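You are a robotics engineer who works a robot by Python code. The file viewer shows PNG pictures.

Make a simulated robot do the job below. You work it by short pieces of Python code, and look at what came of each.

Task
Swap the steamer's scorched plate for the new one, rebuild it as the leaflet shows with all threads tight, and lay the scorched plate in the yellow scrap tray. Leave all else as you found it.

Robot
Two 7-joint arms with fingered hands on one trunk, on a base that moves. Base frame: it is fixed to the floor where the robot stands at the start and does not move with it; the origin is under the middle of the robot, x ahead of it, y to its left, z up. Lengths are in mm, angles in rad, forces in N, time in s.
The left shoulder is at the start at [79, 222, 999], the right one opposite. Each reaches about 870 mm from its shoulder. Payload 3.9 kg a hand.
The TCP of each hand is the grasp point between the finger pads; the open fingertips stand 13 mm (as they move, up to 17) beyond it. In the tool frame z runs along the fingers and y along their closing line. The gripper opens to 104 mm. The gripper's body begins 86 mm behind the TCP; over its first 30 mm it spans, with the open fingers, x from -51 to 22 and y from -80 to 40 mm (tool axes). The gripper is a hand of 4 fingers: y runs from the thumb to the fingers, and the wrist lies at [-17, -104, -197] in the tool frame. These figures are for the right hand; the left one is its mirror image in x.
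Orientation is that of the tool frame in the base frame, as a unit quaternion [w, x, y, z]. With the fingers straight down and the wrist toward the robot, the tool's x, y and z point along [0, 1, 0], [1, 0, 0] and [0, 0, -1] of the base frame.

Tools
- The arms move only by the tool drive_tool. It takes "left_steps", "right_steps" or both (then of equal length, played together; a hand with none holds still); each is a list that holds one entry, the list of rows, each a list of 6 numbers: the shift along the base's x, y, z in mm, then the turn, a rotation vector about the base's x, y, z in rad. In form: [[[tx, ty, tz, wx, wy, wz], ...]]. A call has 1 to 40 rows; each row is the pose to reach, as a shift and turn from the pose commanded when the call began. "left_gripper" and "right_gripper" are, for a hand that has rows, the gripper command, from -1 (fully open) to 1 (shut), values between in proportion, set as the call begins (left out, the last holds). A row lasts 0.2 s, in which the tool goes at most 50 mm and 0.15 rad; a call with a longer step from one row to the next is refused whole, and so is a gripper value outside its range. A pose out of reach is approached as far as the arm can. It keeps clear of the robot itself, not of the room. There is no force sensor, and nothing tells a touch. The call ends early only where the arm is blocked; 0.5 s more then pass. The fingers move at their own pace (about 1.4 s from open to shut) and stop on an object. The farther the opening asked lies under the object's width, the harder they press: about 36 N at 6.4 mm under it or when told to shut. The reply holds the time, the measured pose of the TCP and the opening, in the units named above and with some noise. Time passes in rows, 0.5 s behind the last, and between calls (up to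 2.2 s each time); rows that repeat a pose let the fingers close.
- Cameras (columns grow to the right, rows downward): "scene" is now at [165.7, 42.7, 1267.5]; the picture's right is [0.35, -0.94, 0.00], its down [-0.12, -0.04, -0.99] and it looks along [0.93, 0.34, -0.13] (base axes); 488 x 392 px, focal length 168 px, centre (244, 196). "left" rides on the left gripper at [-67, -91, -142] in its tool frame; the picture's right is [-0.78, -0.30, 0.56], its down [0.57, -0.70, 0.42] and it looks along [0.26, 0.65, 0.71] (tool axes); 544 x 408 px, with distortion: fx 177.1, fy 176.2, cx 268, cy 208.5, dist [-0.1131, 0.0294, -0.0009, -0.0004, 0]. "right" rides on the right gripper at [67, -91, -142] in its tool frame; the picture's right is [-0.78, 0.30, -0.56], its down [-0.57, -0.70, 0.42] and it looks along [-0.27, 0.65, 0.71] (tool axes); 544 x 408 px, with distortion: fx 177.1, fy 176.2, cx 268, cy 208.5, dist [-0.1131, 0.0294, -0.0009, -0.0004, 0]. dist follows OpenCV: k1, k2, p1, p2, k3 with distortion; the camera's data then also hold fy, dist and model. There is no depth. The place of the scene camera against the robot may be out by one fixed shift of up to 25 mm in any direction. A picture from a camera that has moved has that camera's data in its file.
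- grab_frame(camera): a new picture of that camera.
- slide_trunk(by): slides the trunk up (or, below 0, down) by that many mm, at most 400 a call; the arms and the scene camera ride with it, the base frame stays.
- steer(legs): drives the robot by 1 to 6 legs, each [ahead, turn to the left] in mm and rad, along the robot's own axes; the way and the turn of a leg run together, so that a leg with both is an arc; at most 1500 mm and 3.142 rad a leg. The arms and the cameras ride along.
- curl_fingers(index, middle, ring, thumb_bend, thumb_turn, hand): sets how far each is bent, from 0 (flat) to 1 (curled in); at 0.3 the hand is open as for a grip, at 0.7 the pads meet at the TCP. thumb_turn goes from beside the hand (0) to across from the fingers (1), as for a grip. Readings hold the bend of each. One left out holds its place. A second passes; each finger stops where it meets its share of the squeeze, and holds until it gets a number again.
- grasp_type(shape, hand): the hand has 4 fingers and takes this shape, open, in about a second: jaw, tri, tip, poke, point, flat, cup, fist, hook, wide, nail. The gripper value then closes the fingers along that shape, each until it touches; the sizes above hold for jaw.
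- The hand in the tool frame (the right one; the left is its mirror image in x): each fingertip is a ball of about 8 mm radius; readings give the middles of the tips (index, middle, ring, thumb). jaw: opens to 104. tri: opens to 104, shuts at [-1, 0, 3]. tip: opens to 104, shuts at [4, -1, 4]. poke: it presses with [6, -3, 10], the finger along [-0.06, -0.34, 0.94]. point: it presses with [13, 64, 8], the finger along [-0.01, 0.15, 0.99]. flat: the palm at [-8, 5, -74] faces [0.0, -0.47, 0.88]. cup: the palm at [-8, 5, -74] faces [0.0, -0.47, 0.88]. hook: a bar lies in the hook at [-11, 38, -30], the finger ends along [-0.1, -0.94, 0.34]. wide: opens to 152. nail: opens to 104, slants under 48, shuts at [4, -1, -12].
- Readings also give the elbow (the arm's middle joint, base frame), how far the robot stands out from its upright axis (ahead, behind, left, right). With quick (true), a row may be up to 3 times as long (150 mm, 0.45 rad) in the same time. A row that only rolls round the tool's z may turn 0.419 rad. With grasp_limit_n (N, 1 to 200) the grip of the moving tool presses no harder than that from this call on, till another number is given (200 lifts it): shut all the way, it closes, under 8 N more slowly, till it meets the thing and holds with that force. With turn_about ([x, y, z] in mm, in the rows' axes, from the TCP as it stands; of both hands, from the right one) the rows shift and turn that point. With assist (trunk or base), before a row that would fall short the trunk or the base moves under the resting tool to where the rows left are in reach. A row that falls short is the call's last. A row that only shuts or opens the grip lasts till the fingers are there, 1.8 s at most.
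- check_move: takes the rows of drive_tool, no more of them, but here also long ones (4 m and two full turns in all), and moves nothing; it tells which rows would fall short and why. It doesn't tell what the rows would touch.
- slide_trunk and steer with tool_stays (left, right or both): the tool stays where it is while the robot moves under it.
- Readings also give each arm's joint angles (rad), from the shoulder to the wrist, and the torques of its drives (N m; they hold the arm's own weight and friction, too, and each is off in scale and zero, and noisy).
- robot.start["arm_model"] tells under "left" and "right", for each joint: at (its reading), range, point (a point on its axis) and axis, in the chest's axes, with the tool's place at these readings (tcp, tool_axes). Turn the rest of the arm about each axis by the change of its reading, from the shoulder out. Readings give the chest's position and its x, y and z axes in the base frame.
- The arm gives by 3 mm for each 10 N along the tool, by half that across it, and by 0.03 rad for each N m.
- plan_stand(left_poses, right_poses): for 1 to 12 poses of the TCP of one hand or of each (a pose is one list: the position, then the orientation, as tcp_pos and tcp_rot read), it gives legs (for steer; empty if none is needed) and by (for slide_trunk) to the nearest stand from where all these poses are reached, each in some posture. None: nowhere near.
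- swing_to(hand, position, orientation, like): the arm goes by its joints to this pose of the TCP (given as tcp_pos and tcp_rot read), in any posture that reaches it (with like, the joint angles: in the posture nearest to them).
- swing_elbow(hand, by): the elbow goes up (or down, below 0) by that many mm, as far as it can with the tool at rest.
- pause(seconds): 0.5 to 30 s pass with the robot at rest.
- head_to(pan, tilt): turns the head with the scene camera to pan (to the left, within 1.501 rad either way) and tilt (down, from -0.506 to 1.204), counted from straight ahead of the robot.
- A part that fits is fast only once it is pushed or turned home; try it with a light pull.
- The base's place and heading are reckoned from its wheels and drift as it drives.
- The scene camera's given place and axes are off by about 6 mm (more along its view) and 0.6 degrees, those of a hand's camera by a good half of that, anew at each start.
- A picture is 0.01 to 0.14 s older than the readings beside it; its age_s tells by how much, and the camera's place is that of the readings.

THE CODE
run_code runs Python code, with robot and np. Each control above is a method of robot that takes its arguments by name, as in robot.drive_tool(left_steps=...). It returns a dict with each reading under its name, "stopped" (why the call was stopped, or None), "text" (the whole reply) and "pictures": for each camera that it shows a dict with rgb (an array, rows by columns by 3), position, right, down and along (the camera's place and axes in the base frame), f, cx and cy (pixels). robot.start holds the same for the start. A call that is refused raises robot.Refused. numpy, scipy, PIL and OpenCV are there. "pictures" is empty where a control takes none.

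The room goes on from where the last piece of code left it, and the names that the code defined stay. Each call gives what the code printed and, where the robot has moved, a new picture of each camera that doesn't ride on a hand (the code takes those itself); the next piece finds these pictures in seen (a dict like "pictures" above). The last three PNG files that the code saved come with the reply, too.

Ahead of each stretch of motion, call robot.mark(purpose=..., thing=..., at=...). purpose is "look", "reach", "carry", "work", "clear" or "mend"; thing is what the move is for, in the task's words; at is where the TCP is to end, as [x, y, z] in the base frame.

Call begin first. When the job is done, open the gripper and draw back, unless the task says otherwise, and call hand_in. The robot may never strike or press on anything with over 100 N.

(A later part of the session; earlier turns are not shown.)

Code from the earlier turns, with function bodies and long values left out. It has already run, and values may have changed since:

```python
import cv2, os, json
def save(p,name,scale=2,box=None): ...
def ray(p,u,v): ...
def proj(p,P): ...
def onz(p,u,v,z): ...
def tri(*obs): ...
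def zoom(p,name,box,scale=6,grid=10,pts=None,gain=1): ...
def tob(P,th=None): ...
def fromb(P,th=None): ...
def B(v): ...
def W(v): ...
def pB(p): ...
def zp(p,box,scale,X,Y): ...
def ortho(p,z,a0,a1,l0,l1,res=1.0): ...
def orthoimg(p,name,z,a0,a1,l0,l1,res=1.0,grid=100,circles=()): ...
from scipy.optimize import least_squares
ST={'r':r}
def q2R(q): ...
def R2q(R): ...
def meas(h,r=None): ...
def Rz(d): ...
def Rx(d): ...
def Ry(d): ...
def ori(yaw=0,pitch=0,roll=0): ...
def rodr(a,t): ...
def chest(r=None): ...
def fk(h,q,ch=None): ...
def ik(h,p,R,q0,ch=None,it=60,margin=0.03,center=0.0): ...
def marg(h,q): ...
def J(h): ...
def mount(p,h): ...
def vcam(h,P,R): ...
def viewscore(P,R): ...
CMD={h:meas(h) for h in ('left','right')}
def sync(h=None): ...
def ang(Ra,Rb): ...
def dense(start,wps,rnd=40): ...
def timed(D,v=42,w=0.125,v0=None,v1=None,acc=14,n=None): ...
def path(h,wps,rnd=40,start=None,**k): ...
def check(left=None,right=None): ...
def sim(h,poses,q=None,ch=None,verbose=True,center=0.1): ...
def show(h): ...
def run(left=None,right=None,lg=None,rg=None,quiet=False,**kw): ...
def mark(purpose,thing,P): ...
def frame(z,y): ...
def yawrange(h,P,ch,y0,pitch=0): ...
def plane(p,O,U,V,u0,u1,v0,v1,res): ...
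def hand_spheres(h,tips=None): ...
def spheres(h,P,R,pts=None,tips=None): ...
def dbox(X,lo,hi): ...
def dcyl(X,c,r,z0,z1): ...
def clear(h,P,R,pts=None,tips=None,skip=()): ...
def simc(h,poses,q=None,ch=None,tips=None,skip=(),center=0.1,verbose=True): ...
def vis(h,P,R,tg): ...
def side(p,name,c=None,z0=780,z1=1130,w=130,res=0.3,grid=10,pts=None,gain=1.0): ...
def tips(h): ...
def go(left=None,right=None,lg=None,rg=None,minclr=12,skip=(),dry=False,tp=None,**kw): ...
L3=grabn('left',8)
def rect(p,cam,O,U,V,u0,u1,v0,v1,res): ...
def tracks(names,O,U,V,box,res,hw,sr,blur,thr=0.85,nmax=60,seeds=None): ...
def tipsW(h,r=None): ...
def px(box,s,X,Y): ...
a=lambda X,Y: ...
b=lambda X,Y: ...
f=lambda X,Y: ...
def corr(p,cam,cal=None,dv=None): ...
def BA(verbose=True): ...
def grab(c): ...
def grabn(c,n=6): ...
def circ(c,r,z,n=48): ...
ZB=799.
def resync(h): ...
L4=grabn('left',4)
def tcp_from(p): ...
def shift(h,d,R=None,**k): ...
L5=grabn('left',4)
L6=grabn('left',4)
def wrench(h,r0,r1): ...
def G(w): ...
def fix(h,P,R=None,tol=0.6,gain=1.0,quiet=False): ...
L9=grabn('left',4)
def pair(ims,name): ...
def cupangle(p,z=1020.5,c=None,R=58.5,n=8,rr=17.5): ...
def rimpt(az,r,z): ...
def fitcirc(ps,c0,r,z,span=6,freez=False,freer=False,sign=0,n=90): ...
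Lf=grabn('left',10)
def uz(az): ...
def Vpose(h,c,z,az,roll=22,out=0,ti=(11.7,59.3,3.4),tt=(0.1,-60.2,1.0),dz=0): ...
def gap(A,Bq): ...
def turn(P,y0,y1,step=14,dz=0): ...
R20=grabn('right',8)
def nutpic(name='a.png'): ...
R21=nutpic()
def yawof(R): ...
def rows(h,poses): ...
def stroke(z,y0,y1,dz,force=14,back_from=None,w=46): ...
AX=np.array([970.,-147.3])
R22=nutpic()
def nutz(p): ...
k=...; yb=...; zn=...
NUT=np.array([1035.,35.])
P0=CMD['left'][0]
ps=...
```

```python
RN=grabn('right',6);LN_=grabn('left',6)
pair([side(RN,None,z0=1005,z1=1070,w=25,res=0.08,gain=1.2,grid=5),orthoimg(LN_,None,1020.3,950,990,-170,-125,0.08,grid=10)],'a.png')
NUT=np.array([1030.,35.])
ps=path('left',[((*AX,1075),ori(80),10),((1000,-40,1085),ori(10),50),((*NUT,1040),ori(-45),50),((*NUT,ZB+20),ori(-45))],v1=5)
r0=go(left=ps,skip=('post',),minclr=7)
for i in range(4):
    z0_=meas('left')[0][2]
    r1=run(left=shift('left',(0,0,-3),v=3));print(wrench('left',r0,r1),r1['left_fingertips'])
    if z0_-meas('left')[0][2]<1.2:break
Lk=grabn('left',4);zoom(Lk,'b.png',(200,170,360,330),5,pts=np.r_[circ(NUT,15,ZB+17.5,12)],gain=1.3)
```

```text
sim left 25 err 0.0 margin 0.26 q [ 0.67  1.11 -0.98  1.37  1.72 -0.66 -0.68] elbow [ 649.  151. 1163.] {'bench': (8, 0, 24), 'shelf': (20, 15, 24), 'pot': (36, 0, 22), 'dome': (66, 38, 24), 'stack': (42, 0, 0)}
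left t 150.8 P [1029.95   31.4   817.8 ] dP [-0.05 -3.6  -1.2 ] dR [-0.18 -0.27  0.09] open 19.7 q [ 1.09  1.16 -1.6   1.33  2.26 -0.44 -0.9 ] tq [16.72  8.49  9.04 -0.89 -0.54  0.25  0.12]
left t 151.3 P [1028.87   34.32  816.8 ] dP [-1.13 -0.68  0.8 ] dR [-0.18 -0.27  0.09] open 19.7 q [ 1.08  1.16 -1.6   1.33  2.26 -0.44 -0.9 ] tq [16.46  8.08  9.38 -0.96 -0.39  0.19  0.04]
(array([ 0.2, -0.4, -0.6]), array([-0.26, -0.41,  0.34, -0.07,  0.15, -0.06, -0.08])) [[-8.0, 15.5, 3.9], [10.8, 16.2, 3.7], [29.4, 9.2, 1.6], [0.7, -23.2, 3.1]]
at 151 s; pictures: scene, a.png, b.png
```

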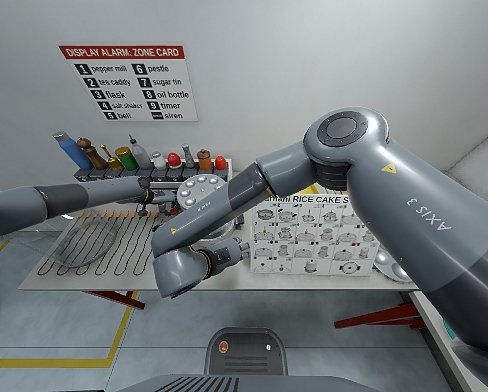

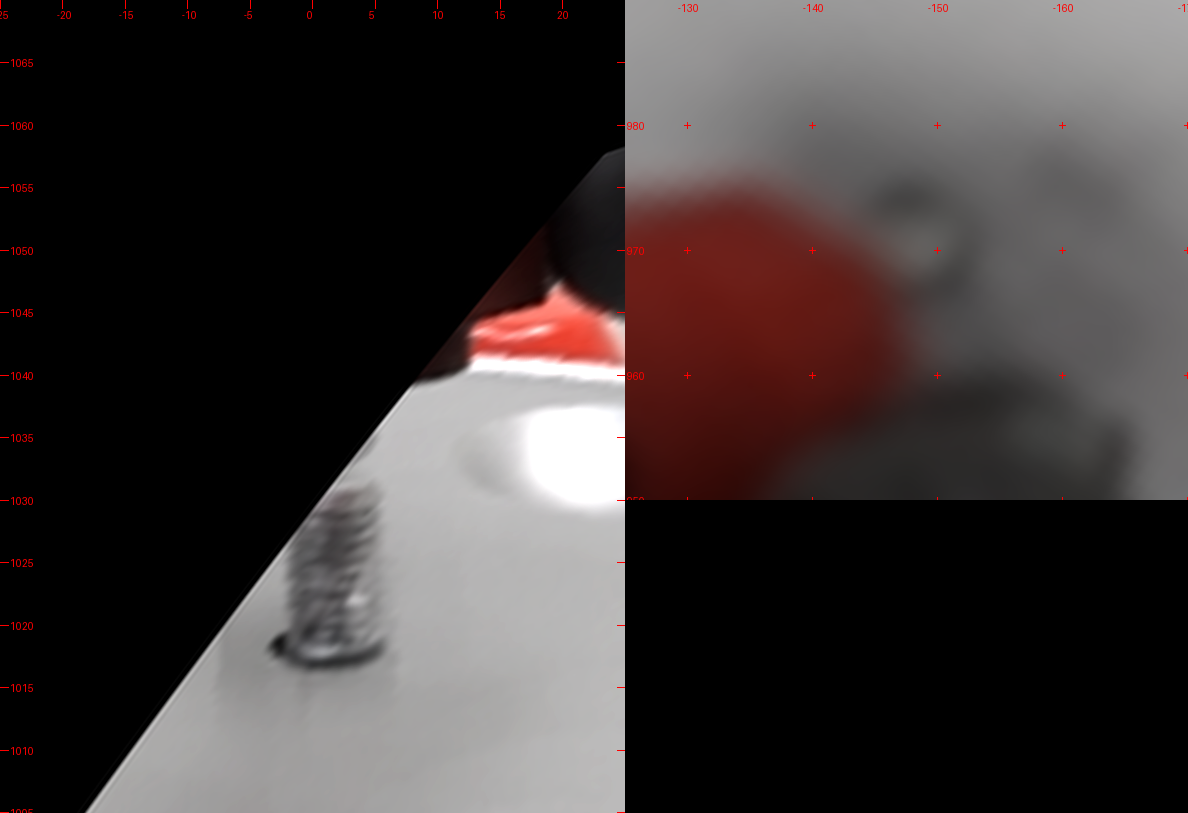

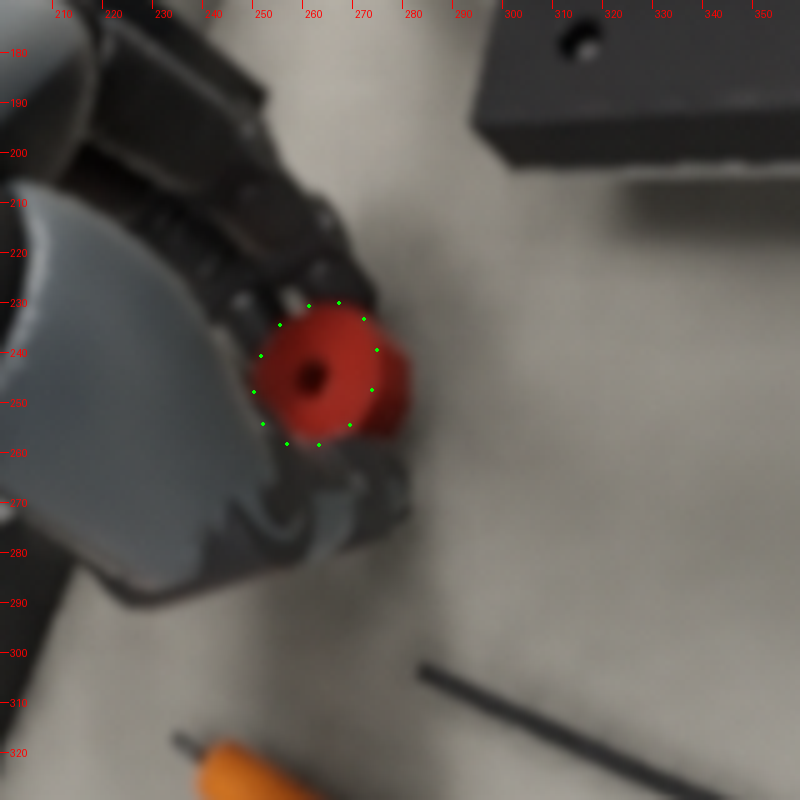

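```python
def touch(h,n=4,step=3,r0=None):
    r0=r0 or ST['r']
    for i in range(n):
        z0_=meas(h)[0][2]
        r1=run(**{h:shift(h,(0,0,-step),v=step)});F=wrench(h,r0,r1)[0];print('   F',F,r1[h+'_fingertips'][0],r1[h+'_fingertips'][3])
        if z0_-meas(h)[0][2]<0.5*step:return True
    return False
print(touch('left'))
```

```text
left t 151.9 P [1030.02   34.67  815.1 ] dP [ 0.02 -0.33  2.1 ] dR [-0.16 -0.38  0.16] open 19.7 q [ 1.07  1.16 -1.59  1.32  2.26 -0.44 -0.91] tq [13.94  7.9   7.58 -0.05 -0.45 -0.04  0.07]
   F [-0.8  0.2 -3.7] [-8.0, 15.5, 3.9] [0.7, -23.2, 3.1]
left t 152.4 P [1030.16   34.5   814.6 ] dP [ 0.16 -0.5   4.6 ] dR [-0.12 -0.6   0.16] open 20.2 q [ 1.07  1.16 -1.59  1.32  2.26 -0.44 -0.91] tq [11.63  5.84  6.38 -0.19 -0.37 -0.28  0.  ]
   F [ 0.2 -0.8 -9.4] [-7.6, 15.4, 4.3] [1.0, -24.3, 3.3]
True
at 152 s; pictures: scene
```

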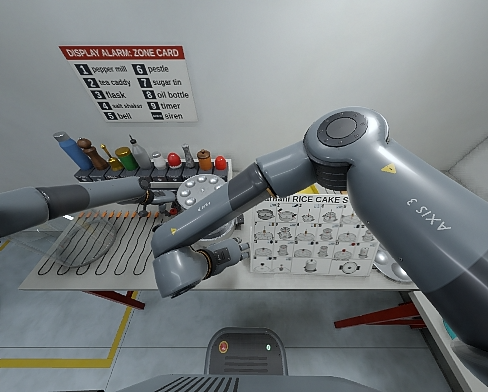

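```python
ZB=800.5;NUT=meas('left')[0][:2].copy();NUT_Z=815.3
P0=CMD['left'][0];R_=CMD['left'][1]
mark('clear','red nut',(*NUT,900))
run(left=[(P0+[0,0,3.5],R_),(P0+[0,0,4.5],R_),(P0+[0,0,5],R_)],lg=G(46),quiet=True)
run(left=path('left',[(P0+[0,0,90],R_)],v1=20))
mark('reach','top plate',Vpose('right',AX,1019,225,out=10)[0])
r=robot.grasp_type(shape='tip',hand='right');ST['r']=r
print(r['right_shape'],r['right_bend'],r['right_fingertips'],r['right_opening'])
Ll=grabn('left',3);zoom(Ll,'b.png',(200,170,460,400),3,pts=np.r_[circ(NUT,15,ZB+17.5,12)],gain=1.3)
save(grab('right'),'a.png',1.5)
```

```text
left t 154.9 P [1027.15   33.46  899.9 ] dP [-2.85 -1.54 -0.1 ] dR [-0.21 -0.15 -0.  ] open 45.3 q [ 1.27  1.33 -1.69  1.53  2.21 -0.49 -0.74] tq [15.57  6.57 10.04 -1.66 -0.4   0.17  0.04]
tip [0.32, 0.92, 0.91, 0.3, 0.97] [[11.7, 56.4, 4.7], [-10.7, -2.7, -43.9], [-30.6, -6.4, -47.6], [0.8, -60.2, 1.0]] 101.8
at 156 s; pictures: scene, b.png, a.png
```

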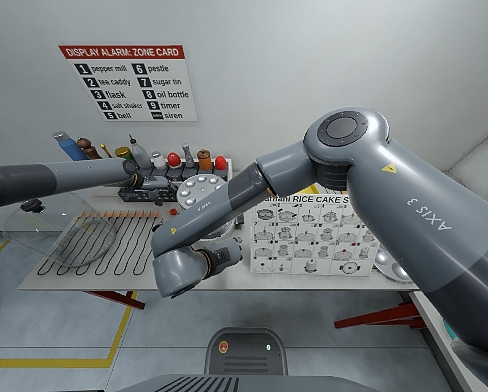

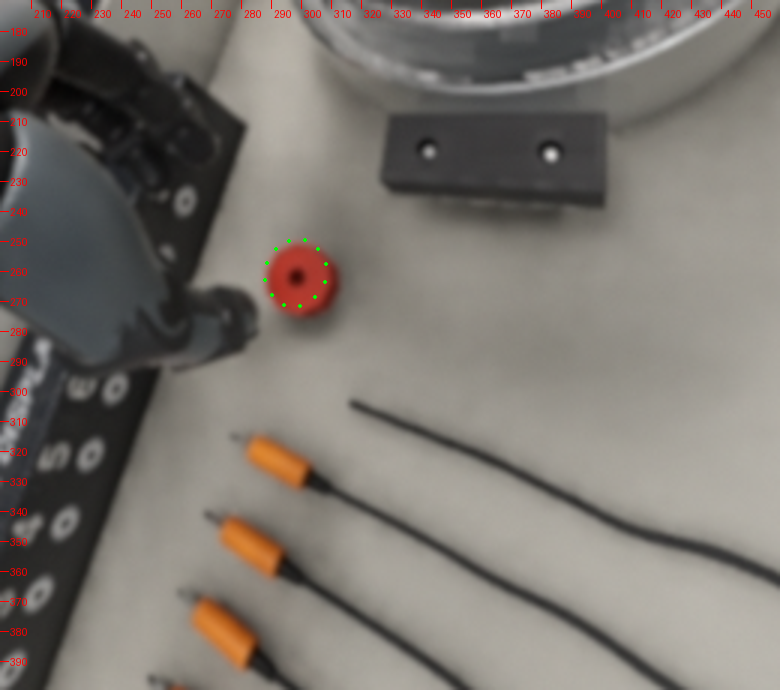

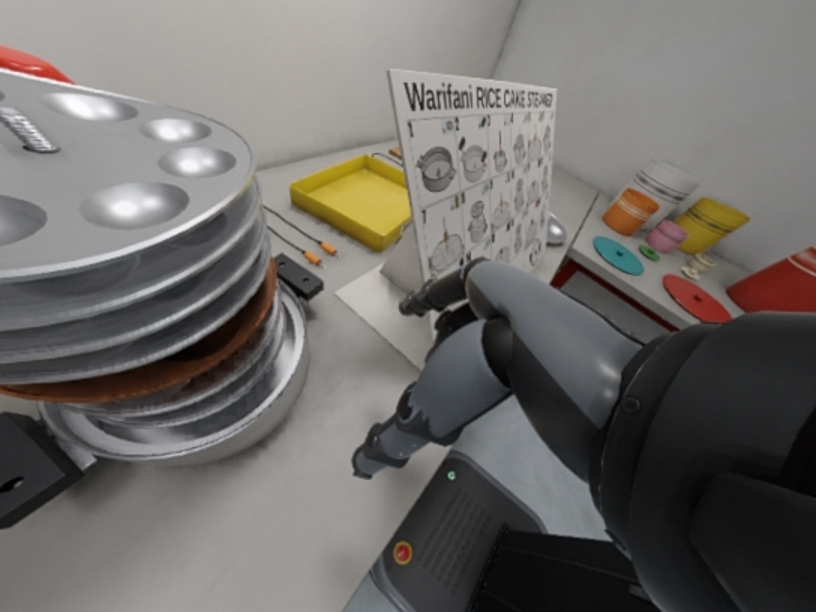

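```python
r=robot.grasp_type(shape='tip',hand='left');ST['r']=r;print(r['left_fingertips'])
def VP(h,c,z,az,out=0,roll=22):
    t=VT[h];return Vpose(h,c,z,az if h=='right' else az-180,roll=roll,out=out,ti=t[0],tt=t[3])
VT={h:tips(h) for h in ('left','right')}
AX=np.array([970.3,-148.])
AZ=225
def same(a,b,**k):
    "two paths of equal length"
    n=max(len(timed(a,**k)),len(timed(b,**k)));return timed(a,n=n,**k),timed(b,n=n,**k)
zg=1018
Dl=dense(CMD['left'],[((1030,20,985),ori(-45,0,10)),VP('left',AX,zg+3,AZ,out=35),VP('left',AX,zg,AZ,out=8)],rnd=25)
Dr=dense(CMD['right'],[VP('right',AX,zg,218,out=45),VP('right',AX,zg,AZ,out=8)],rnd=25)
pl,pr=same(Dl,Dr,v=35,v1=5)
print([gap(spheres('right',*a_,tips=VT['right']),spheres('left',*b_,tips=VT['left'])) for a_,b_ in zip(pr,pl)])
go(left=pl,right=pr,minclr=3,skip=('post',))
def radii(c):
    for h in ('left','right'):
        T=tipsW(h)[[0,3]];print(h,'r',np.linalg.norm(T[:,:2]-np.array(c[:2]),axis=1),'z',T[:,2],'tips',np.array(ST['r'][h+'_fingertips'])[[0,3]].ravel())
Lm=grabn('left',6);Rm_=grabn('right',6)
c=fitcirc([Lm,Rm_],AX,84.2,1019,freez=True,freer=True);print(c,fitcirc([Lm],AX,84.2,1019.5),fitcirc([Rm_],AX,84.2,1019.5));radii(c)
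TT=np.r_[tipsW('left')[[0,3]],tipsW('right')[[0,3]]]
zoom(Rm_,'a.png',(60,110,340,350),4,pts=np.r_[TT,circ(c,85,1019.5,36),circ(c,4,1031,8)])
zoom(Lm,'b.png',(200,110,480,350),4,pts=np.r_[TT,circ(c,85,1019.5,36),circ(c,4,1031,8)])
```

```text
[[-11.9, 54.5, 4.2], [11.2, -3.2, -42.0], [29.4, -6.9, -51.4], [0.3, -59.5, 0.4]]
[np.float64(156.0), np.float64(137.0), np.float64(118.0), np.float64(110.0), np.float64(108.0), np.float64(104.0), np.float64(99.0), np.float64(82.0), np.float64(66.0)]
sim left 9 err 0.0 margin 0.69 q [ 0.98  1.22 -0.96  1.59  1.96 -0.95 -0.15] elbow [ 676.  153. 1238.] {'shelf': (58, 0, 0), 'stack': (5, 0, 8)}
sim right 9 err 0.0 margin 0.44 q [ 2.04  0.34 -1.84  1.66 -1.78  1.35 -0.37] elbow [ 768. -463. 1398.] {'leaflet': (33, 0, 0), 'stack': (5, 0, 8)}
left t 159.6 P [1031.51  -86.59 1019.7 ] dP [-2.06  0.68  1.77] dR [-0.01 -0.31  0.03] open 95.5 q [ 1.51  1.29 -1.67  1.56  2.42 -0.74 -0.38] tq [16.71  4.49 10.95 -2.17 -0.19  0.1   0.01]
right t 159.6 P [ 906.34 -210.05 1018.3 ] dP [-3.13  0.5   0.02] dR [0.47 0.03 0.14] open 101.8 q [ 1.9   0.39 -1.71  1.68 -1.91  1.48 -0.4 ] tq [14.55  6.44  7.07 -1.14 -0.13  0.46  0.1 ]
[ 968.89 -146.63 1020.53   83.28] [ 969.19 -147.28 1019.5    84.2 ] [ 969.85 -146.78 1019.5    84.2 ]
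left r [99.67 98.18] z [1020.26 1019.23] tips [-11.7  55.6   3.8  -0.2 -59.8   0.9]
right r [100.35 101.3 ] z [1017.71 1018.42] tips [ 11.7  56.4   4.7   0.8 -60.2   1. ]
at 160 s; pictures: scene, a.png, b.png
```

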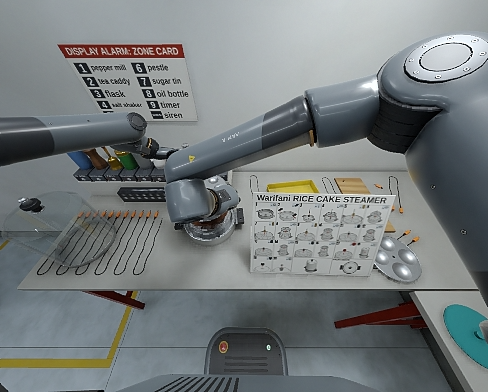

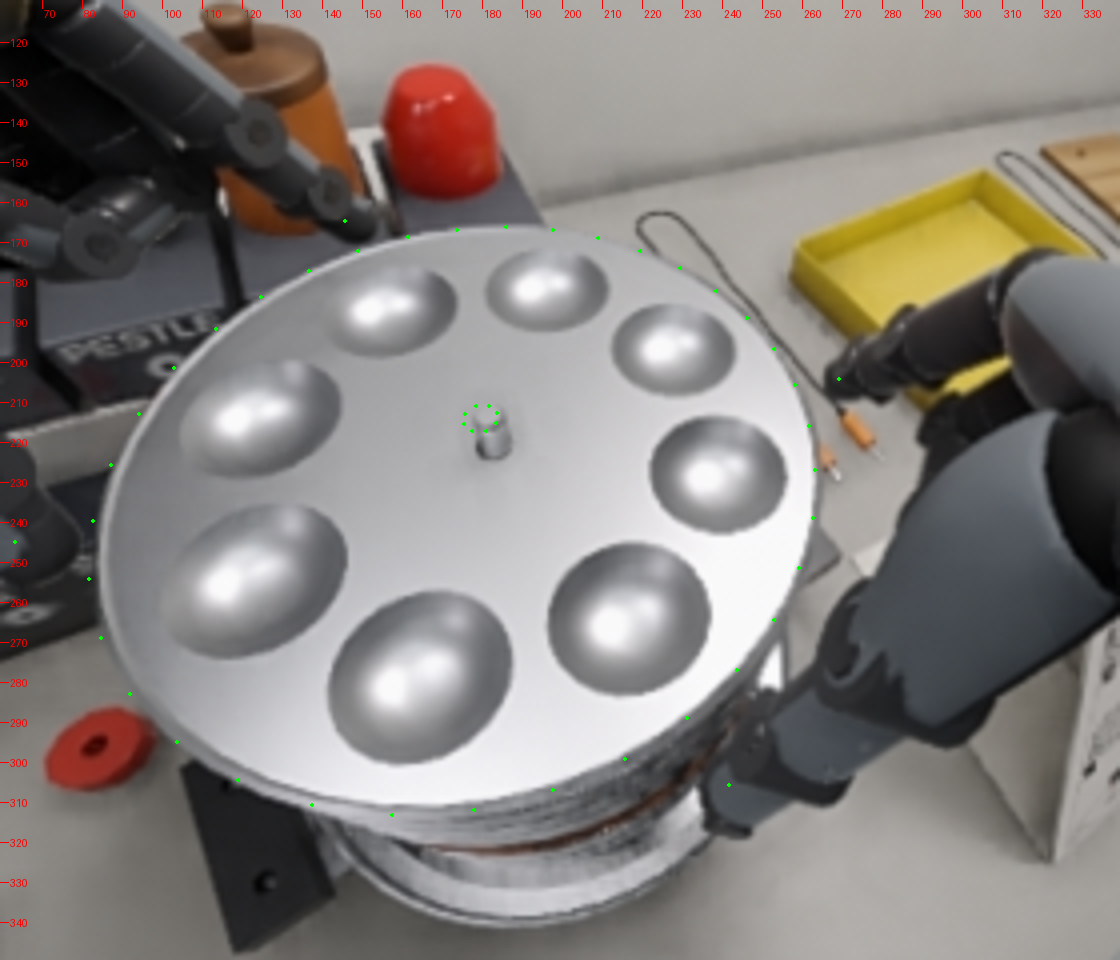

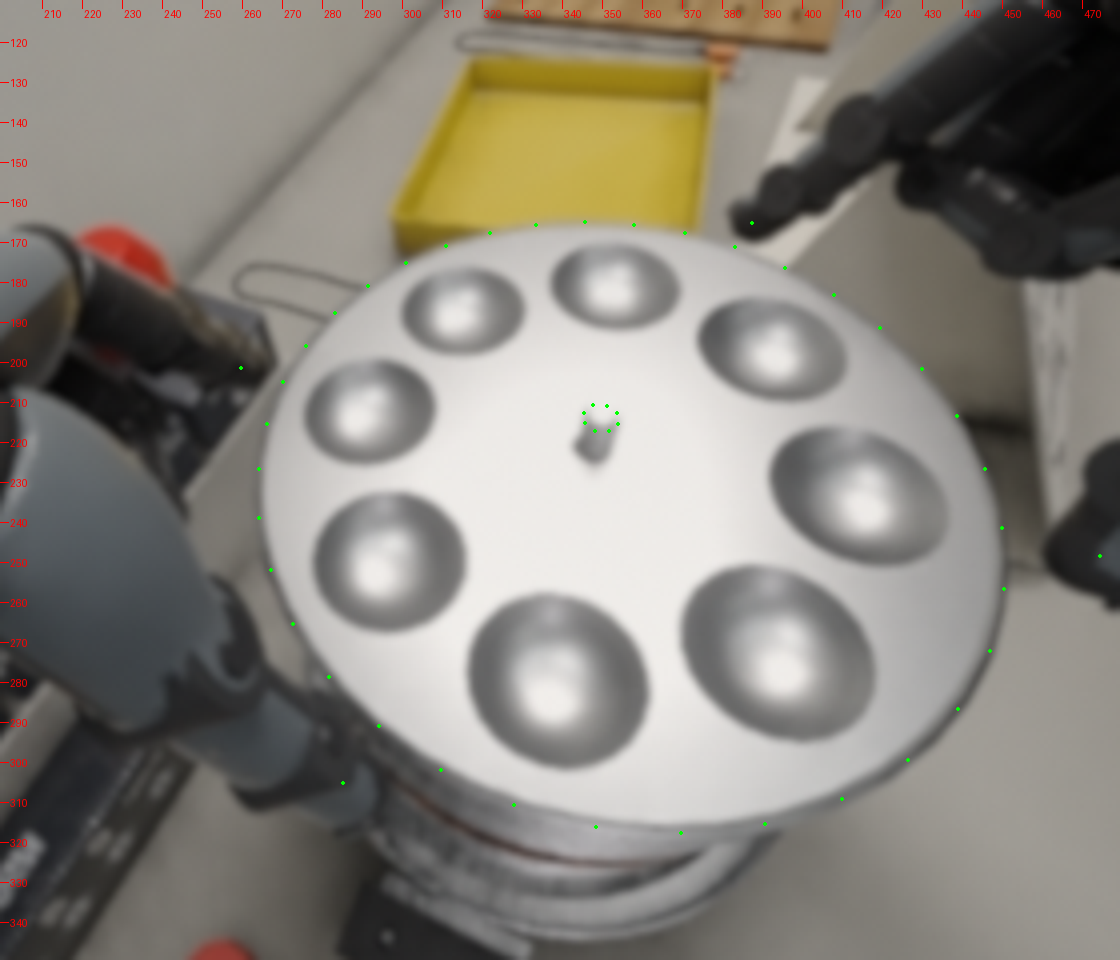

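```python
PM={8:dict(n=8,R=58.5,r=17.5),4:dict(n=4,R=51.,r=30.)}
def ppts(x,m,k=28,rim=False):
    "model edge points and outward normals of a plate with pose x=(a,l,z_top,rx,ry,angle)"
    t=np.linspace(0,2*np.pi,k,endpoint=False);u=np.c_[np.cos(t),np.sin(t),0*t];P=[];N=[]
    for j in range(m['n']):
        P.append(m['R']*uz(j*360/m['n'])+m['r']*u);N.append(u)
    Rm=Rx(x[3])@Ry(x[4])@Rz(x[5]);return np.concatenate(P)@Rm.T+x[:3],np.concatenate(N)@Rm.T
def edges(p,P,N,rg,sig=0.6):
    g=cv2.GaussianBlur(np.asarray(p['rgb'],np.float32).mean(2),(0,0),sig)
    uv=proj(p,P);T=np.cross(N,[0,0,1.]);t=proj(p,P+T*0.5)-uv;t/=np.linalg.norm(t,axis=1)[:,None];nn=np.c_[-t[:,1],t[:,0]]
    nn*=np.sign(((proj(p,P+N*.5)-uv)*nn).sum(1))[:,None]
    s=np.arange(-rg,rg+.01,0.25);Q=(uv[:,None]+s[None,:,None]*nn[:,None]).astype(np.float32)
    v=cv2.remap(g,Q[...,0],Q[...,1],cv2.INTER_CUBIC);d=np.gradient(v,axis=1)*4
    d=np.abs(d);i=d[:,1:-1].argmax(1)+1;k=np.arange(len(i));den=d[k,i-1]-2*d[k,i]+d[k,i+1]
    off=s[i]+0.25*np.clip((d[k,i-1]-d[k,i+1])/(2*np.where(np.abs(den)<1e-6,-1,den)),-1,1)
    ok=(d[k,i]>2.5)&(i>1)&(i<len(s)-2)&(uv[:,0]>3)&(uv[:,0]<540)&(uv[:,1]>3)&(uv[:,1]<404)
    return uv+off[:,None]*nn,nn,ok
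def fitplate(ps,x0,n=8,free=(0,1,2,3,4,5),shape=False,rgs=(5,3,2,1.5),m=None):
    m=dict(m or PM[n]);x=np.array(x0,float);free=list(free);k=28 if n==8 else 48
    for rg in rgs:
        P,N=ppts(x,m,k);E=[edges(p,P,N,rg) for p in ps]
        def f(y):
            xx=x.copy();xx[free]=y[:len(free)];mm=dict(m)
            if shape: mm['R'],mm['r']=(y[-2:] if shape==2 else (m['R'],y[-1]))
            P,_=ppts(xx,mm,k);return np.concatenate([(((proj(p,P)-e)*nn).sum(1))[ok] for p,(e,nn,ok) in zip(ps,E)])
        y0=np.r_[x[free],[m['R'],m['r']] if shape==2 else ([m['r']] if shape else [])]
        o=least_squares(f,y0,loss='cauchy',f_scale=0.4 if rg<4 else 1.);x[free]=o.x[:len(free)]
        if shape==2:m['R'],m['r']=o.x[-2:]
        elif shape:m['r']=o.x[-1]
    return x,dict(med=round(float(np.median(np.abs(o.fun))),2),n=len(o.fun),R=round(m['R'],2),r=round(m['r'],2))
x0=[969.5,-147.3,1020,0,0,cupangle(Lm,c=np.array([969.5,-147.3]))]
print(fitplate([Lm,Rm_],x0,shape=2))
for p in (Lm,Rm_):print(fitplate([p],x0,shape=1))
for p in (L3,L4,L5,L6,L9,Lf):print(fitplate([p],[958.6,-145,1020,0,0,4] if p is not Lf else [970,-147,1020,0,0,6],shape=1))
print(fitplate([L4,L9,L5],[958.6,-145,1020,0,0,4],shape=2))
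```

```text
(array([ 969.39, -147.73, 1017.09,   -0.18,   -0.09,   12.47]), {'med': 0.27, 'n': 440, 'R': np.float64(58.6), 'r': np.float64(18.25)})
(array([ 969.2 , -147.3 , 1017.37,   -0.13,    0.09,   12.32]), {'med': 0.22, 'n': 224, 'R': 58.5, 'r': np.float64(18.14)})
(array([ 969.45, -147.98, 1017.45,   -0.07,   -0.12,   12.54]), {'med': 0.16, 'n': 212, 'R': 58.5, 'r': np.float64(18.38)})
(array([ 959.87, -143.91, 1017.11,   -0.79,   -0.86,    3.78]), {'med': 0.23, 'n': 205, 'R': 58.5, 'r': np.float64(18.09)})
(array([ 960.9 , -144.45, 1016.83,   -0.11,   -0.77,    3.67]), {'med': 0.22, 'n': 179, 'R': 58.5, 'r': np.float64(18.23)})
(array([ 960.  , -143.84, 1016.61,   -0.27,   -0.13,    3.79]), {'med': 0.26, 'n': 199, 'R': 58.5, 'r': np.float64(18.21)})
(array([ 960.73, -144.49, 1015.91,   -0.81,   -0.65,    3.81]), {'med': 0.19, 'n': 224, 'R': 58.5, 'r': np.float64(17.96)})
(array([ 960.14, -146.18, 1016.71,    0.22,    0.32,    3.86]), {'med': 0.26, 'n': 158, 'R': 58.5, 'r': np.float64(18.26)})
(array([ 970.77, -147.84, 1016.98,    0.29,    0.08,    4.86]), {'med': 0.29, 'n': 152, 'R': 58.5, 'r': np.float64(18.21)})
(array([ 959.73, -144.59, 1018.76,    0.32,   -0.47,    3.89]), {'med': 0.34, 'n': 524, 'R': np.float64(57.93), 'r': np.float64(17.99)})
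at 160 s; pictures: none, as the robot has not moved
```

```python
PM[8]=dict(n=8,R=58.5,r=18.2)
X7,_=fitplate([Lm,Rm_],x0);print(X7)
AX=X7[:2].copy()
def err(h): return meas(h)[0]-CMD[h][0]
def both(c,z,az,out,comp=None,roll=22):
    return {h:(VP(h,c,z,az,out,roll)[0]-(comp[h] if comp else 0),VP(h,c,z,az,out,roll)[1]) for h in ('left','right')}
def move2(wl,v=35,v1=5,v0=None,rnd=25,w=0.125,acc=14):
    return same(dense(CMD['left'],[x['left'] for x in wl],rnd),dense(CMD['right'],[x['right'] for x in wl],rnd),v=v,v1=v1,v0=v0,w=w,acc=acc)
VT={h:tips(h) for h in ('left','right')}
comp={h:0.6*err(h) for h in ('left','right')}
mark('reach','top plate',VP('right',AX,1016.5,AZ,-3)[0])
pl,pr=move2([both(AX,1016.5,AZ,1.5,comp)],v=4);r0=run(left=pl,right=pr);radii(AX)
pl,pr=move2([both(AX,1016.5,AZ,-3.5,comp)],v=2.5);r1=run(left=pl,right=pr);radii(AX)
print(wrench('left',r0,r1),wrench('right',r0,r1))
def plate(x0,n=8,k=3,**kw):
    global PL,PR
    PL=grabn('left',k);PR=grabn('right',k);x,i=fitplate([PL,PR],x0,n,**kw);print('plate',x,i['med'],i['n']);return x
x=plate(X7)
```

```text
[ 969.35 -147.69 1017.25   -0.23   -0.12   12.49]
left t 161.0 P [1027.33  -92.81 1016.1 ] dP [-1.39 -0.82  0.75] dR [-0.21 -0.45 -0.  ] open 95.5 q [ 1.51  1.29 -1.67  1.58  2.41 -0.73 -0.37] tq [17.63  5.49 10.39 -1.33 -0.42  0.25  0.1 ]
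right t 161.0 P [ 912.65 -207.33 1018.7 ] dP [-2.34 -1.39  1.93] dR [ 0.61 -0.07  0.05] open 101.8 q [ 1.9   0.38 -1.71  1.65 -1.91  1.48 -0.41] tq [14.47  5.55  6.96 -1.85 -0.21  0.39  0.02]
left r [93.88 92.95] z [1016.62 1015.69] tips [-11.7  55.6   3.8  -0.2 -59.8   0.9]
right r [95.85 94.88] z [1018.09 1018.88] tips [ 11.7  56.4   4.7   0.8 -60.2   1. ]
left t 162.1 P [1023.47  -96.43 1015.3 ] dP [-1.71 -0.9  -0.05] dR [-0.21 -0.45 -0.  ] open 95.5 q [ 1.51  1.29 -1.67  1.6   2.4  -0.71 -0.36] tq [16.69  4.49 10.78 -1.36  0.    0.04  0.07]
right t 162.1 P [ 917.17 -202.03 1017.  ] dP [-1.36  0.38  0.23] dR [ 0.5  -0.08  0.03] open 101.8 q [ 1.9   0.37 -1.71  1.62 -1.91  1.47 -0.43] tq [15.33  6.9   7.21 -1.42 -0.33  0.32  0.12]
left r [90.2  88.95] z [1015.48 1014.89] tips [-12.3  57.    4.4  -0.2 -59.8   0.9]
right r [90.16 89.81] z [1016.47 1017.08] tips [ 11.7  56.4   4.7   0.8 -60.2   1. ]
(array([-0.7, -1.2, -0.9]), array([-0.94, -1.  ,  0.39, -0.03,  0.42, -0.21, -0.03])) (array([0.3, 0.1, 1.7]), array([ 0.86,  1.35,  0.25,  0.43, -0.12, -0.07,  0.1 ]))
plate [ 970.45 -150.02 1015.66    0.14   -0.12   12.36] 0.39 385
at 162 s; pictures: scene
```

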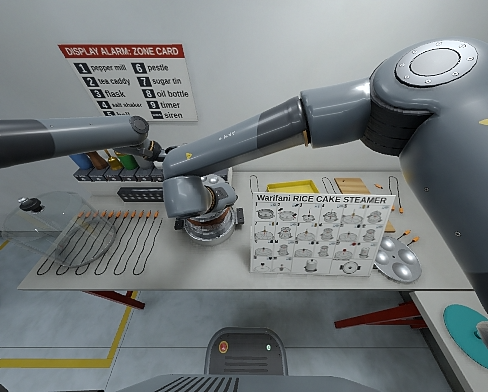

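```python
x=plate(X7);[print(fitplate([p],x)) for p in (PL,PR)]
pl,pr=move2([both(AX,1016.5,AZ,-6.5,comp)],v=2.5);r2=run(left=pl,right=pr)
print(wrench('left',r0,r2),wrench('right',r0,r2))
x=plate(X7);x=plate(x);radii(x);[print(fitplate([p],x)) for p in (PL,PR)]
TT=np.r_[tipsW('left')[[0,3]],tipsW('right')[[0,3]]]
zoom(PR,'a.png',(40,130,340,350),4,pts=np.r_[TT,circ(x,85,x[2],36)],gain=1.3)
zoom(PL,'b.png',(200,130,500,350),4,pts=np.r_[TT,circ(x,85,x[2],36)],gain=1.1)
```

```text
plate [ 970.48 -149.31 1017.84    1.51    1.02   12.41] 0.31 428
(array([ 970.91, -149.03, 1018.64,    1.79,    1.53,   12.01]), {'med': 0.23, 'n': 224, 'R': 58.5, 'r': 18.2})
(array([ 969.87, -149.08, 1018.24,    1.67,    1.31,   12.53]), {'med': 0.18, 'n': 212, 'R': 58.5, 'r': 18.2})
left t 166.3 P [1023.33  -96.26 1015.2 ] dP [ 0.27  1.39 -0.15] dR [-0.31 -0.61 -0.13] open 88.2 q [ 1.51  1.29 -1.67  1.61  2.4  -0.71 -0.36] tq [17.17  2.08 11.46  0.46  0.74  0.09  0.18]
right t 166.3 P [ 917.7  -200.41 1018.  ] dP [-2.95 -0.12  1.23] dR [0.35 0.01 0.12] open 87.2 q [ 1.89  0.36 -1.71  1.61 -1.92  1.47 -0.43] tq [15.61  7.76  6.71 -3.4  -1.06  0.19  0.26]
(array([-1.1, -5.8, -1.4]), array([-0.46, -3.41,  1.07,  1.79,  1.16, -0.16,  0.08])) (array([4.7, 1. , 0.5]), array([ 1.14,  2.21, -0.25, -1.55, -0.85, -0.2 ,  0.24]))
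plate [ 969.92 -148.78 1019.04    1.45    1.08   12.67] 0.33 425
plate [ 970.37 -149.11 1018.53    2.68    0.75   12.56] 0.28 436
left r [91.3  90.27] z [1017.67 1013.63] tips [-12.   59.    2.    1.6 -57.    1.2]
right r [89.26 89.66] z [1019.5  1017.46] tips [ 12.2  59.1   2.7  -0.6 -57.5   1. ]
(array([ 970.48, -149.71, 1017.87,    2.64,    0.91,   12.22]), {'med': 0.24, 'n': 224, 'R': 58.5, 'r': 18.2})
(array([ 969.87, -148.81, 1019.28,    3.  ,    1.01,   12.9 ]), {'med': 0.19, 'n': 215, 'R': 58.5, 'r': 18.2})
at 167 s; pictures: scene, a.png, b.png
```

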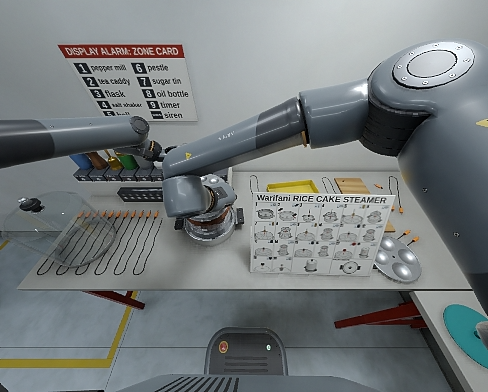

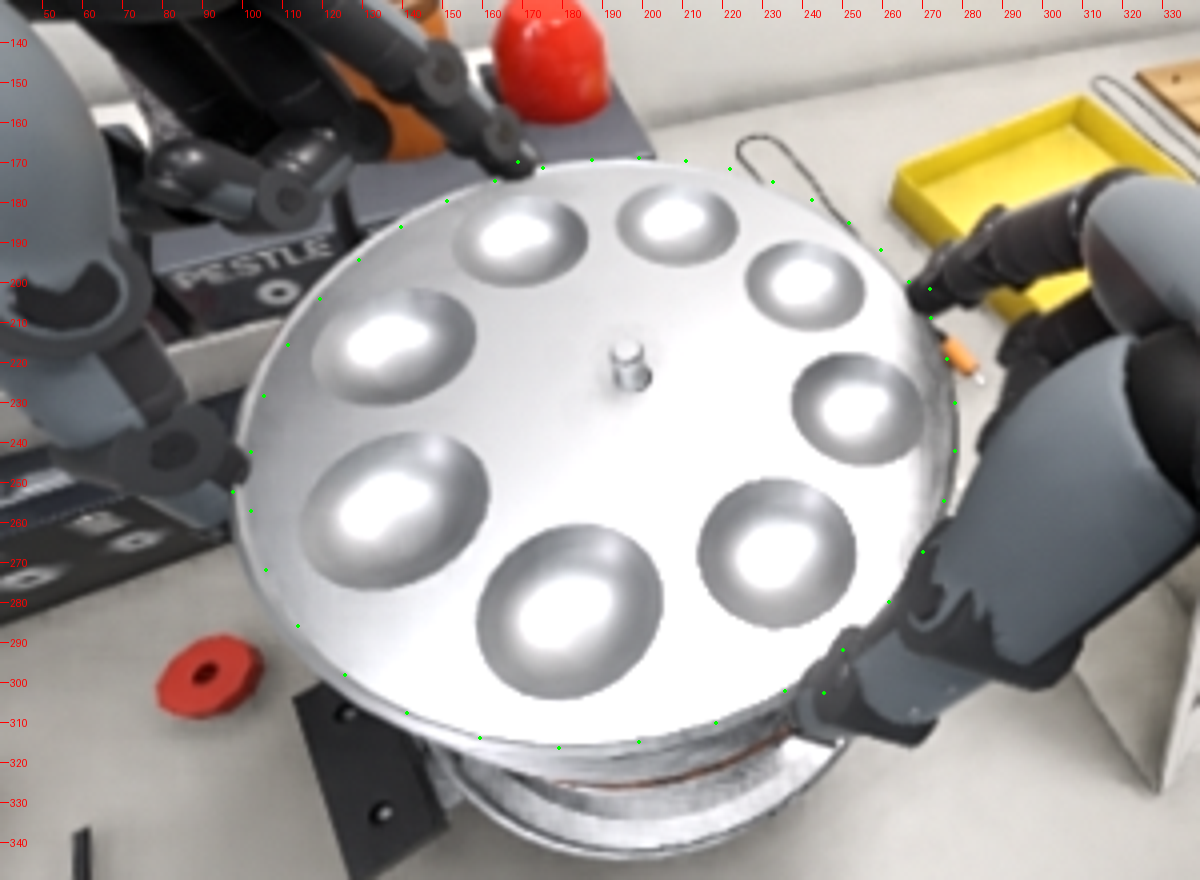

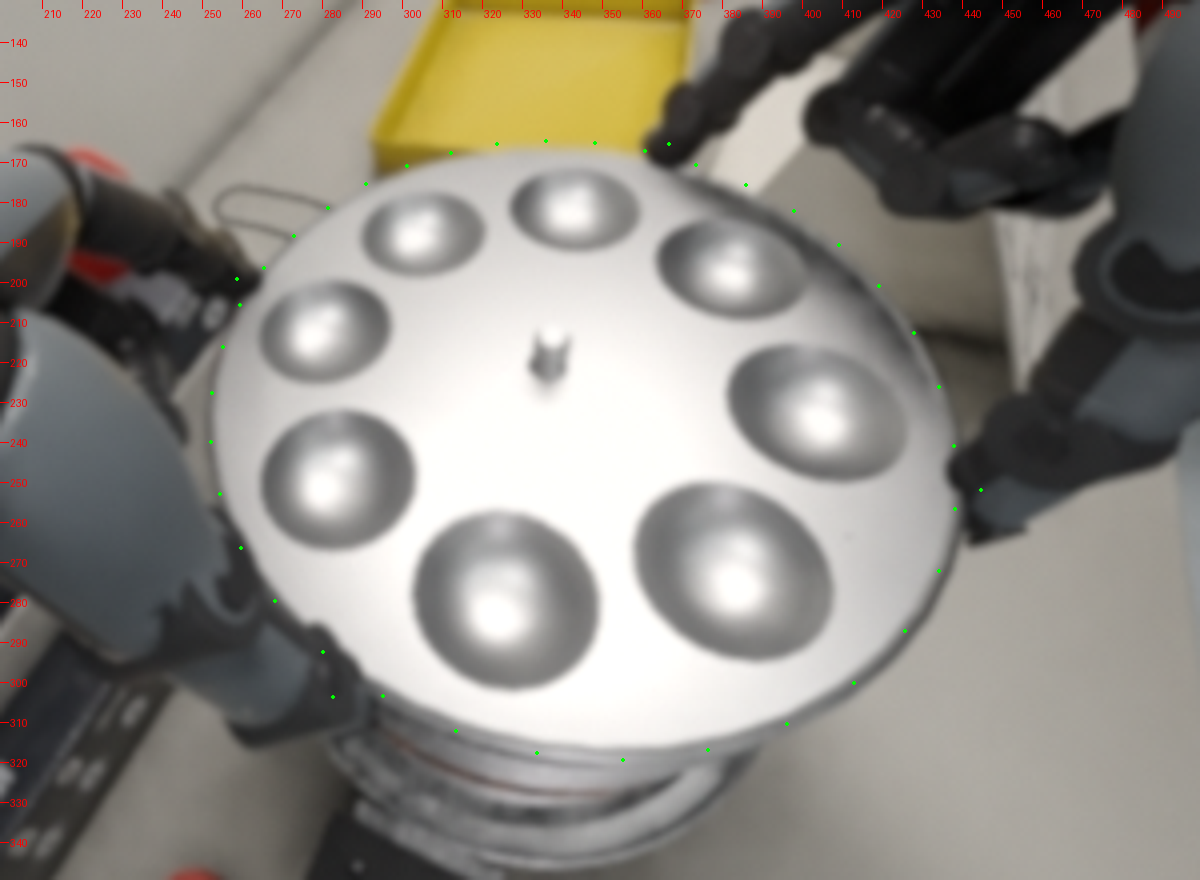

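```python
r=robot.pause(seconds=1);ST['r']=r;print(r['clock'])
x=plate(x);x=plate(x);radii(x);show('left');show('right');print(wrench('left',r0,r),wrench('right',r0,r),r['left_bend'],r['right_bend'])
PL=grabn('left',8);PR=grabn('right',8)
TT=np.r_[tipsW('left')[[0,3]],tipsW('right')[[0,3]]]
zoom(PR,'a.png',(40,130,200,290),7,pts=TT,gain=1.5)
zoom(PL,'b.png',(340,130,500,290),7,pts=TT,gain=1.5)
```

```text
170.1
plate [ 968.78 -149.28 1018.92    9.79    4.06   14.39] 0.28 428
plate [ 968.84 -149.31 1018.88    9.8     4.01   14.39] 0.27 427
left r [90.11 86.98] z [1014.93 1015.69] tips [-10.4  51.    4.7  -0.9 -54.9   0.5]
right r [86.73 87.6 ] z [1018.32 1017.59] tips [ 12.6  57.3   3.6   0.7 -58.1   0.9]
left t 170.1 P [1025.27  -96.6  1015.6 ] dP [2.2  1.06 0.25] dR [-0.31 -0.5   0.77] open 86.3 q [ 1.52  1.3  -1.68  1.61  2.39 -0.7  -0.34] tq [15.68  3.61  9.86  1.43  0.53 -0.98 -0.04]
right t 170.1 P [ 917.87 -200.27 1017.5 ] dP [-2.78  0.02  0.73] dR [ 0.43 -0.02  0.45] open 92.0 q [ 1.9   0.36 -1.71  1.62 -1.92  1.47 -0.44] tq [15.92  8.16  6.54 -4.03 -1.27  0.63  0.43]
(array([-5.7, -2.3, -1.4]), array([-1.95, -1.88, -0.53,  2.76,  0.95, -1.23, -0.14])) (array([ 5.5, -0.3,  1.8]), array([ 1.45,  2.61, -0.42, -2.18, -1.06,  0.24,  0.41])) [0.36, 0.93, 0.95, 0.4, 0.98] [0.32, 0.93, 0.95, 0.39, 0.98]
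at 172 s; pictures: scene, a.png, b.png
```

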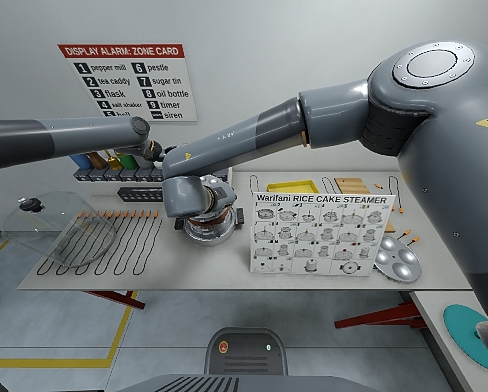

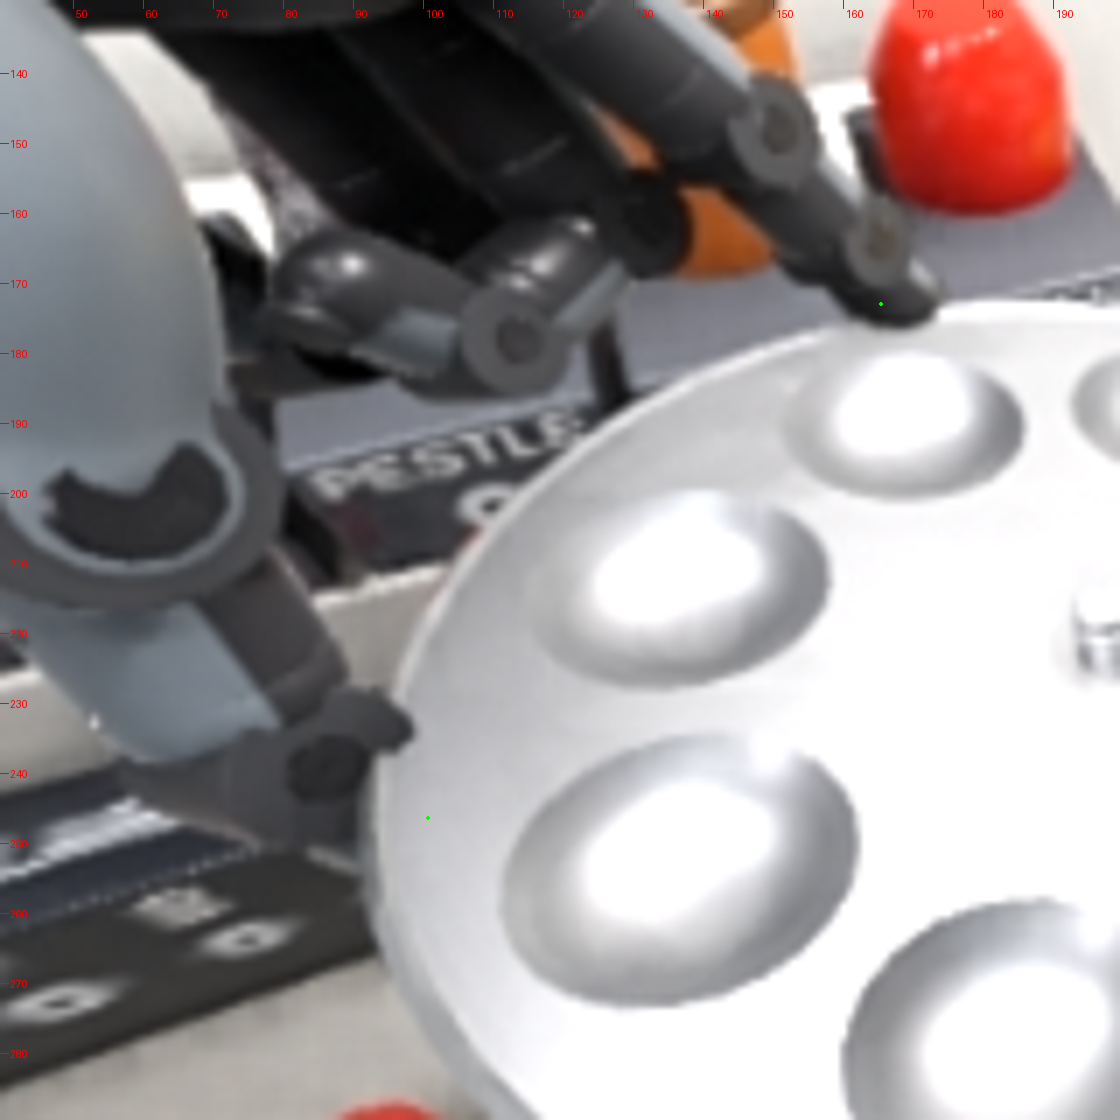

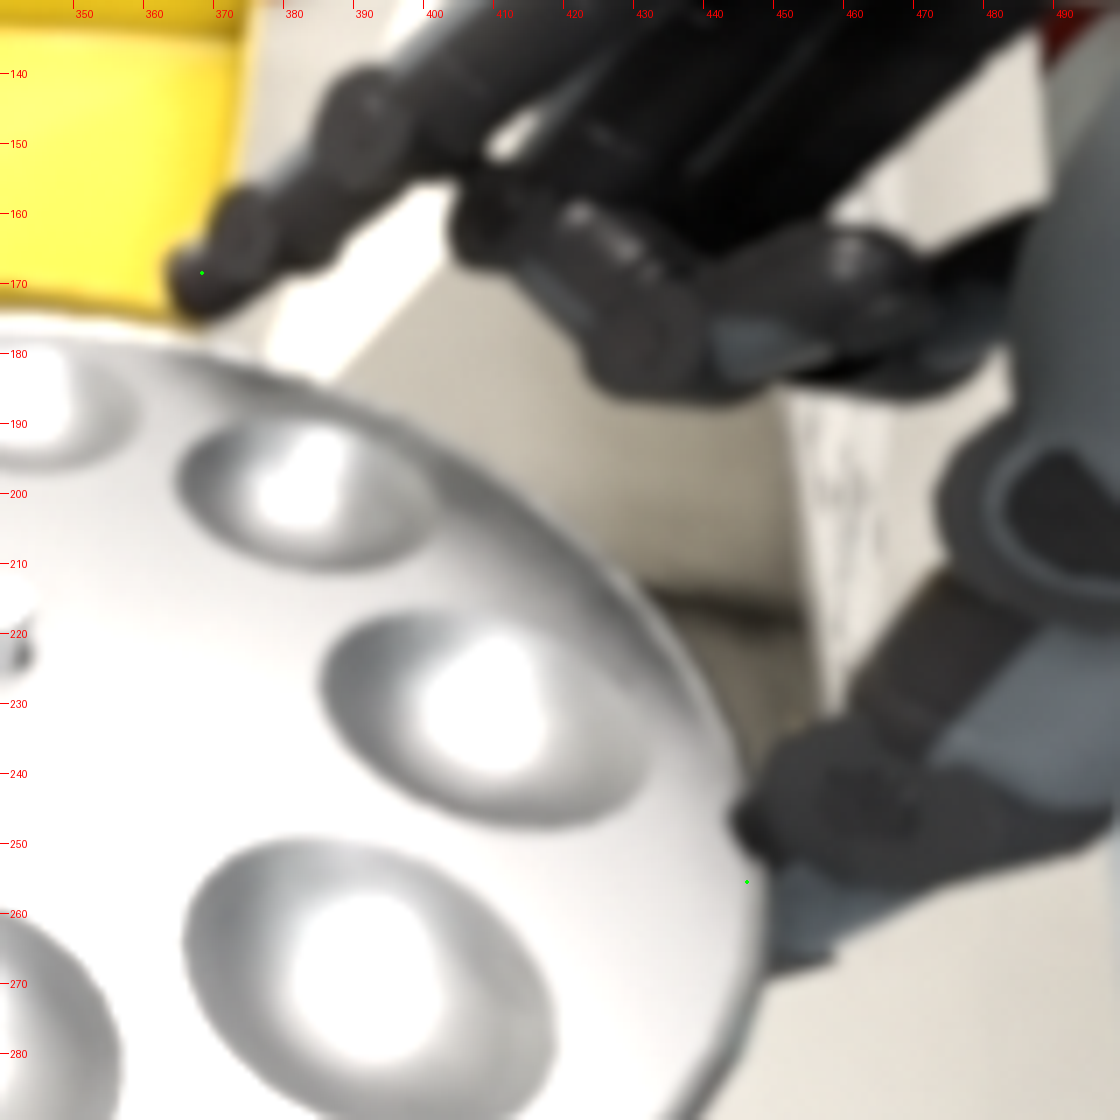

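```python
mark('mend','top plate',VP('right',AX,1010,AZ,14,32)[0])
pl,pr=move2([both(AX,1016,AZ,4,comp),both(AX,1013,AZ,13,comp,26),both(AX,1007.5,AZ,12,comp,32)],v=8,v1=3,rnd=4)
go(left=pl,right=pr,lg=-1,rg=-1,skip=('post','stack'))
x=plate([*AX,1017.5,0,0,13]);x=plate(x);radii(x)
print(ST['r']['left_fingertips'],ST['r']['right_fingertips'])
TT=np.r_[tipsW('left')[[0,3]],tipsW('right')[[0,3]]]
zoom(PR,'a.png',(20,110,340,350),4,pts=np.r_[TT,circ(x,85,x[2],36)],gain=1.2)
```

```text
sim left 4 err 0.0 margin 0.6 q [ 1.03  1.14 -1.    1.37  2.17 -1.06 -0.28] elbow [ 695.  136. 1230.] {'shelf': (43, 17, 3)}
sim right 4 err 0.0 margin 0.57 q [ 2.01  0.36 -1.85  1.77 -1.98  1.34 -0.12] elbow [ 773. -471. 1389.] {'leaflet': (33, 17, 3)}
left t 174.1 P [1036.22  -84.46 1004.9 ] dP [ 0.16  0.19 -0.31] dR [-0.14 -0.17  0.21] open 104.0 q [ 1.34  1.18 -1.49  1.32  2.53 -0.93 -0.46] tq [17.85  6.16 10.62 -0.88  0.2  -0.04  0.01]
right t 174.1 P [ 906.75 -214.2  1007.7 ] dP [-0.86 -0.87  1.15] dR [ 0.59 -0.26  0.4 ] open 102.3 q [ 1.88  0.41 -1.76  1.8  -2.09  1.43 -0.16] tq [14.57  5.91  6.69 -0.92 -0.16  0.5   0.02]
plate [ 972.52 -147.57 1016.22    4.48    0.55   12.37] 0.57 197
plate [ 973.55 -146.91 1015.65    4.95   -1.12   13.41] 0.54 193
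left r [101.79 100.59] z [1006.93 1006.16] tips [-12.   58.4   3.2  -0.7 -59.7   0.9]
right r [105.22 106.23] z [1009.87 1009.44] tips [ 12.6  57.3   3.6   1.1 -59.8   0.6]
[[-12.0, 58.4, 3.2], [11.4, -3.3, -44.8], [29.5, -7.5, -54.4], [-0.7, -59.7, 0.9]] [[12.6, 57.3, 3.6], [-10.8, -3.0, -45.2], [-30.3, -6.9, -53.7], [1.1, -59.8, 0.6]]
at 174 s; pictures: scene, a.png
```

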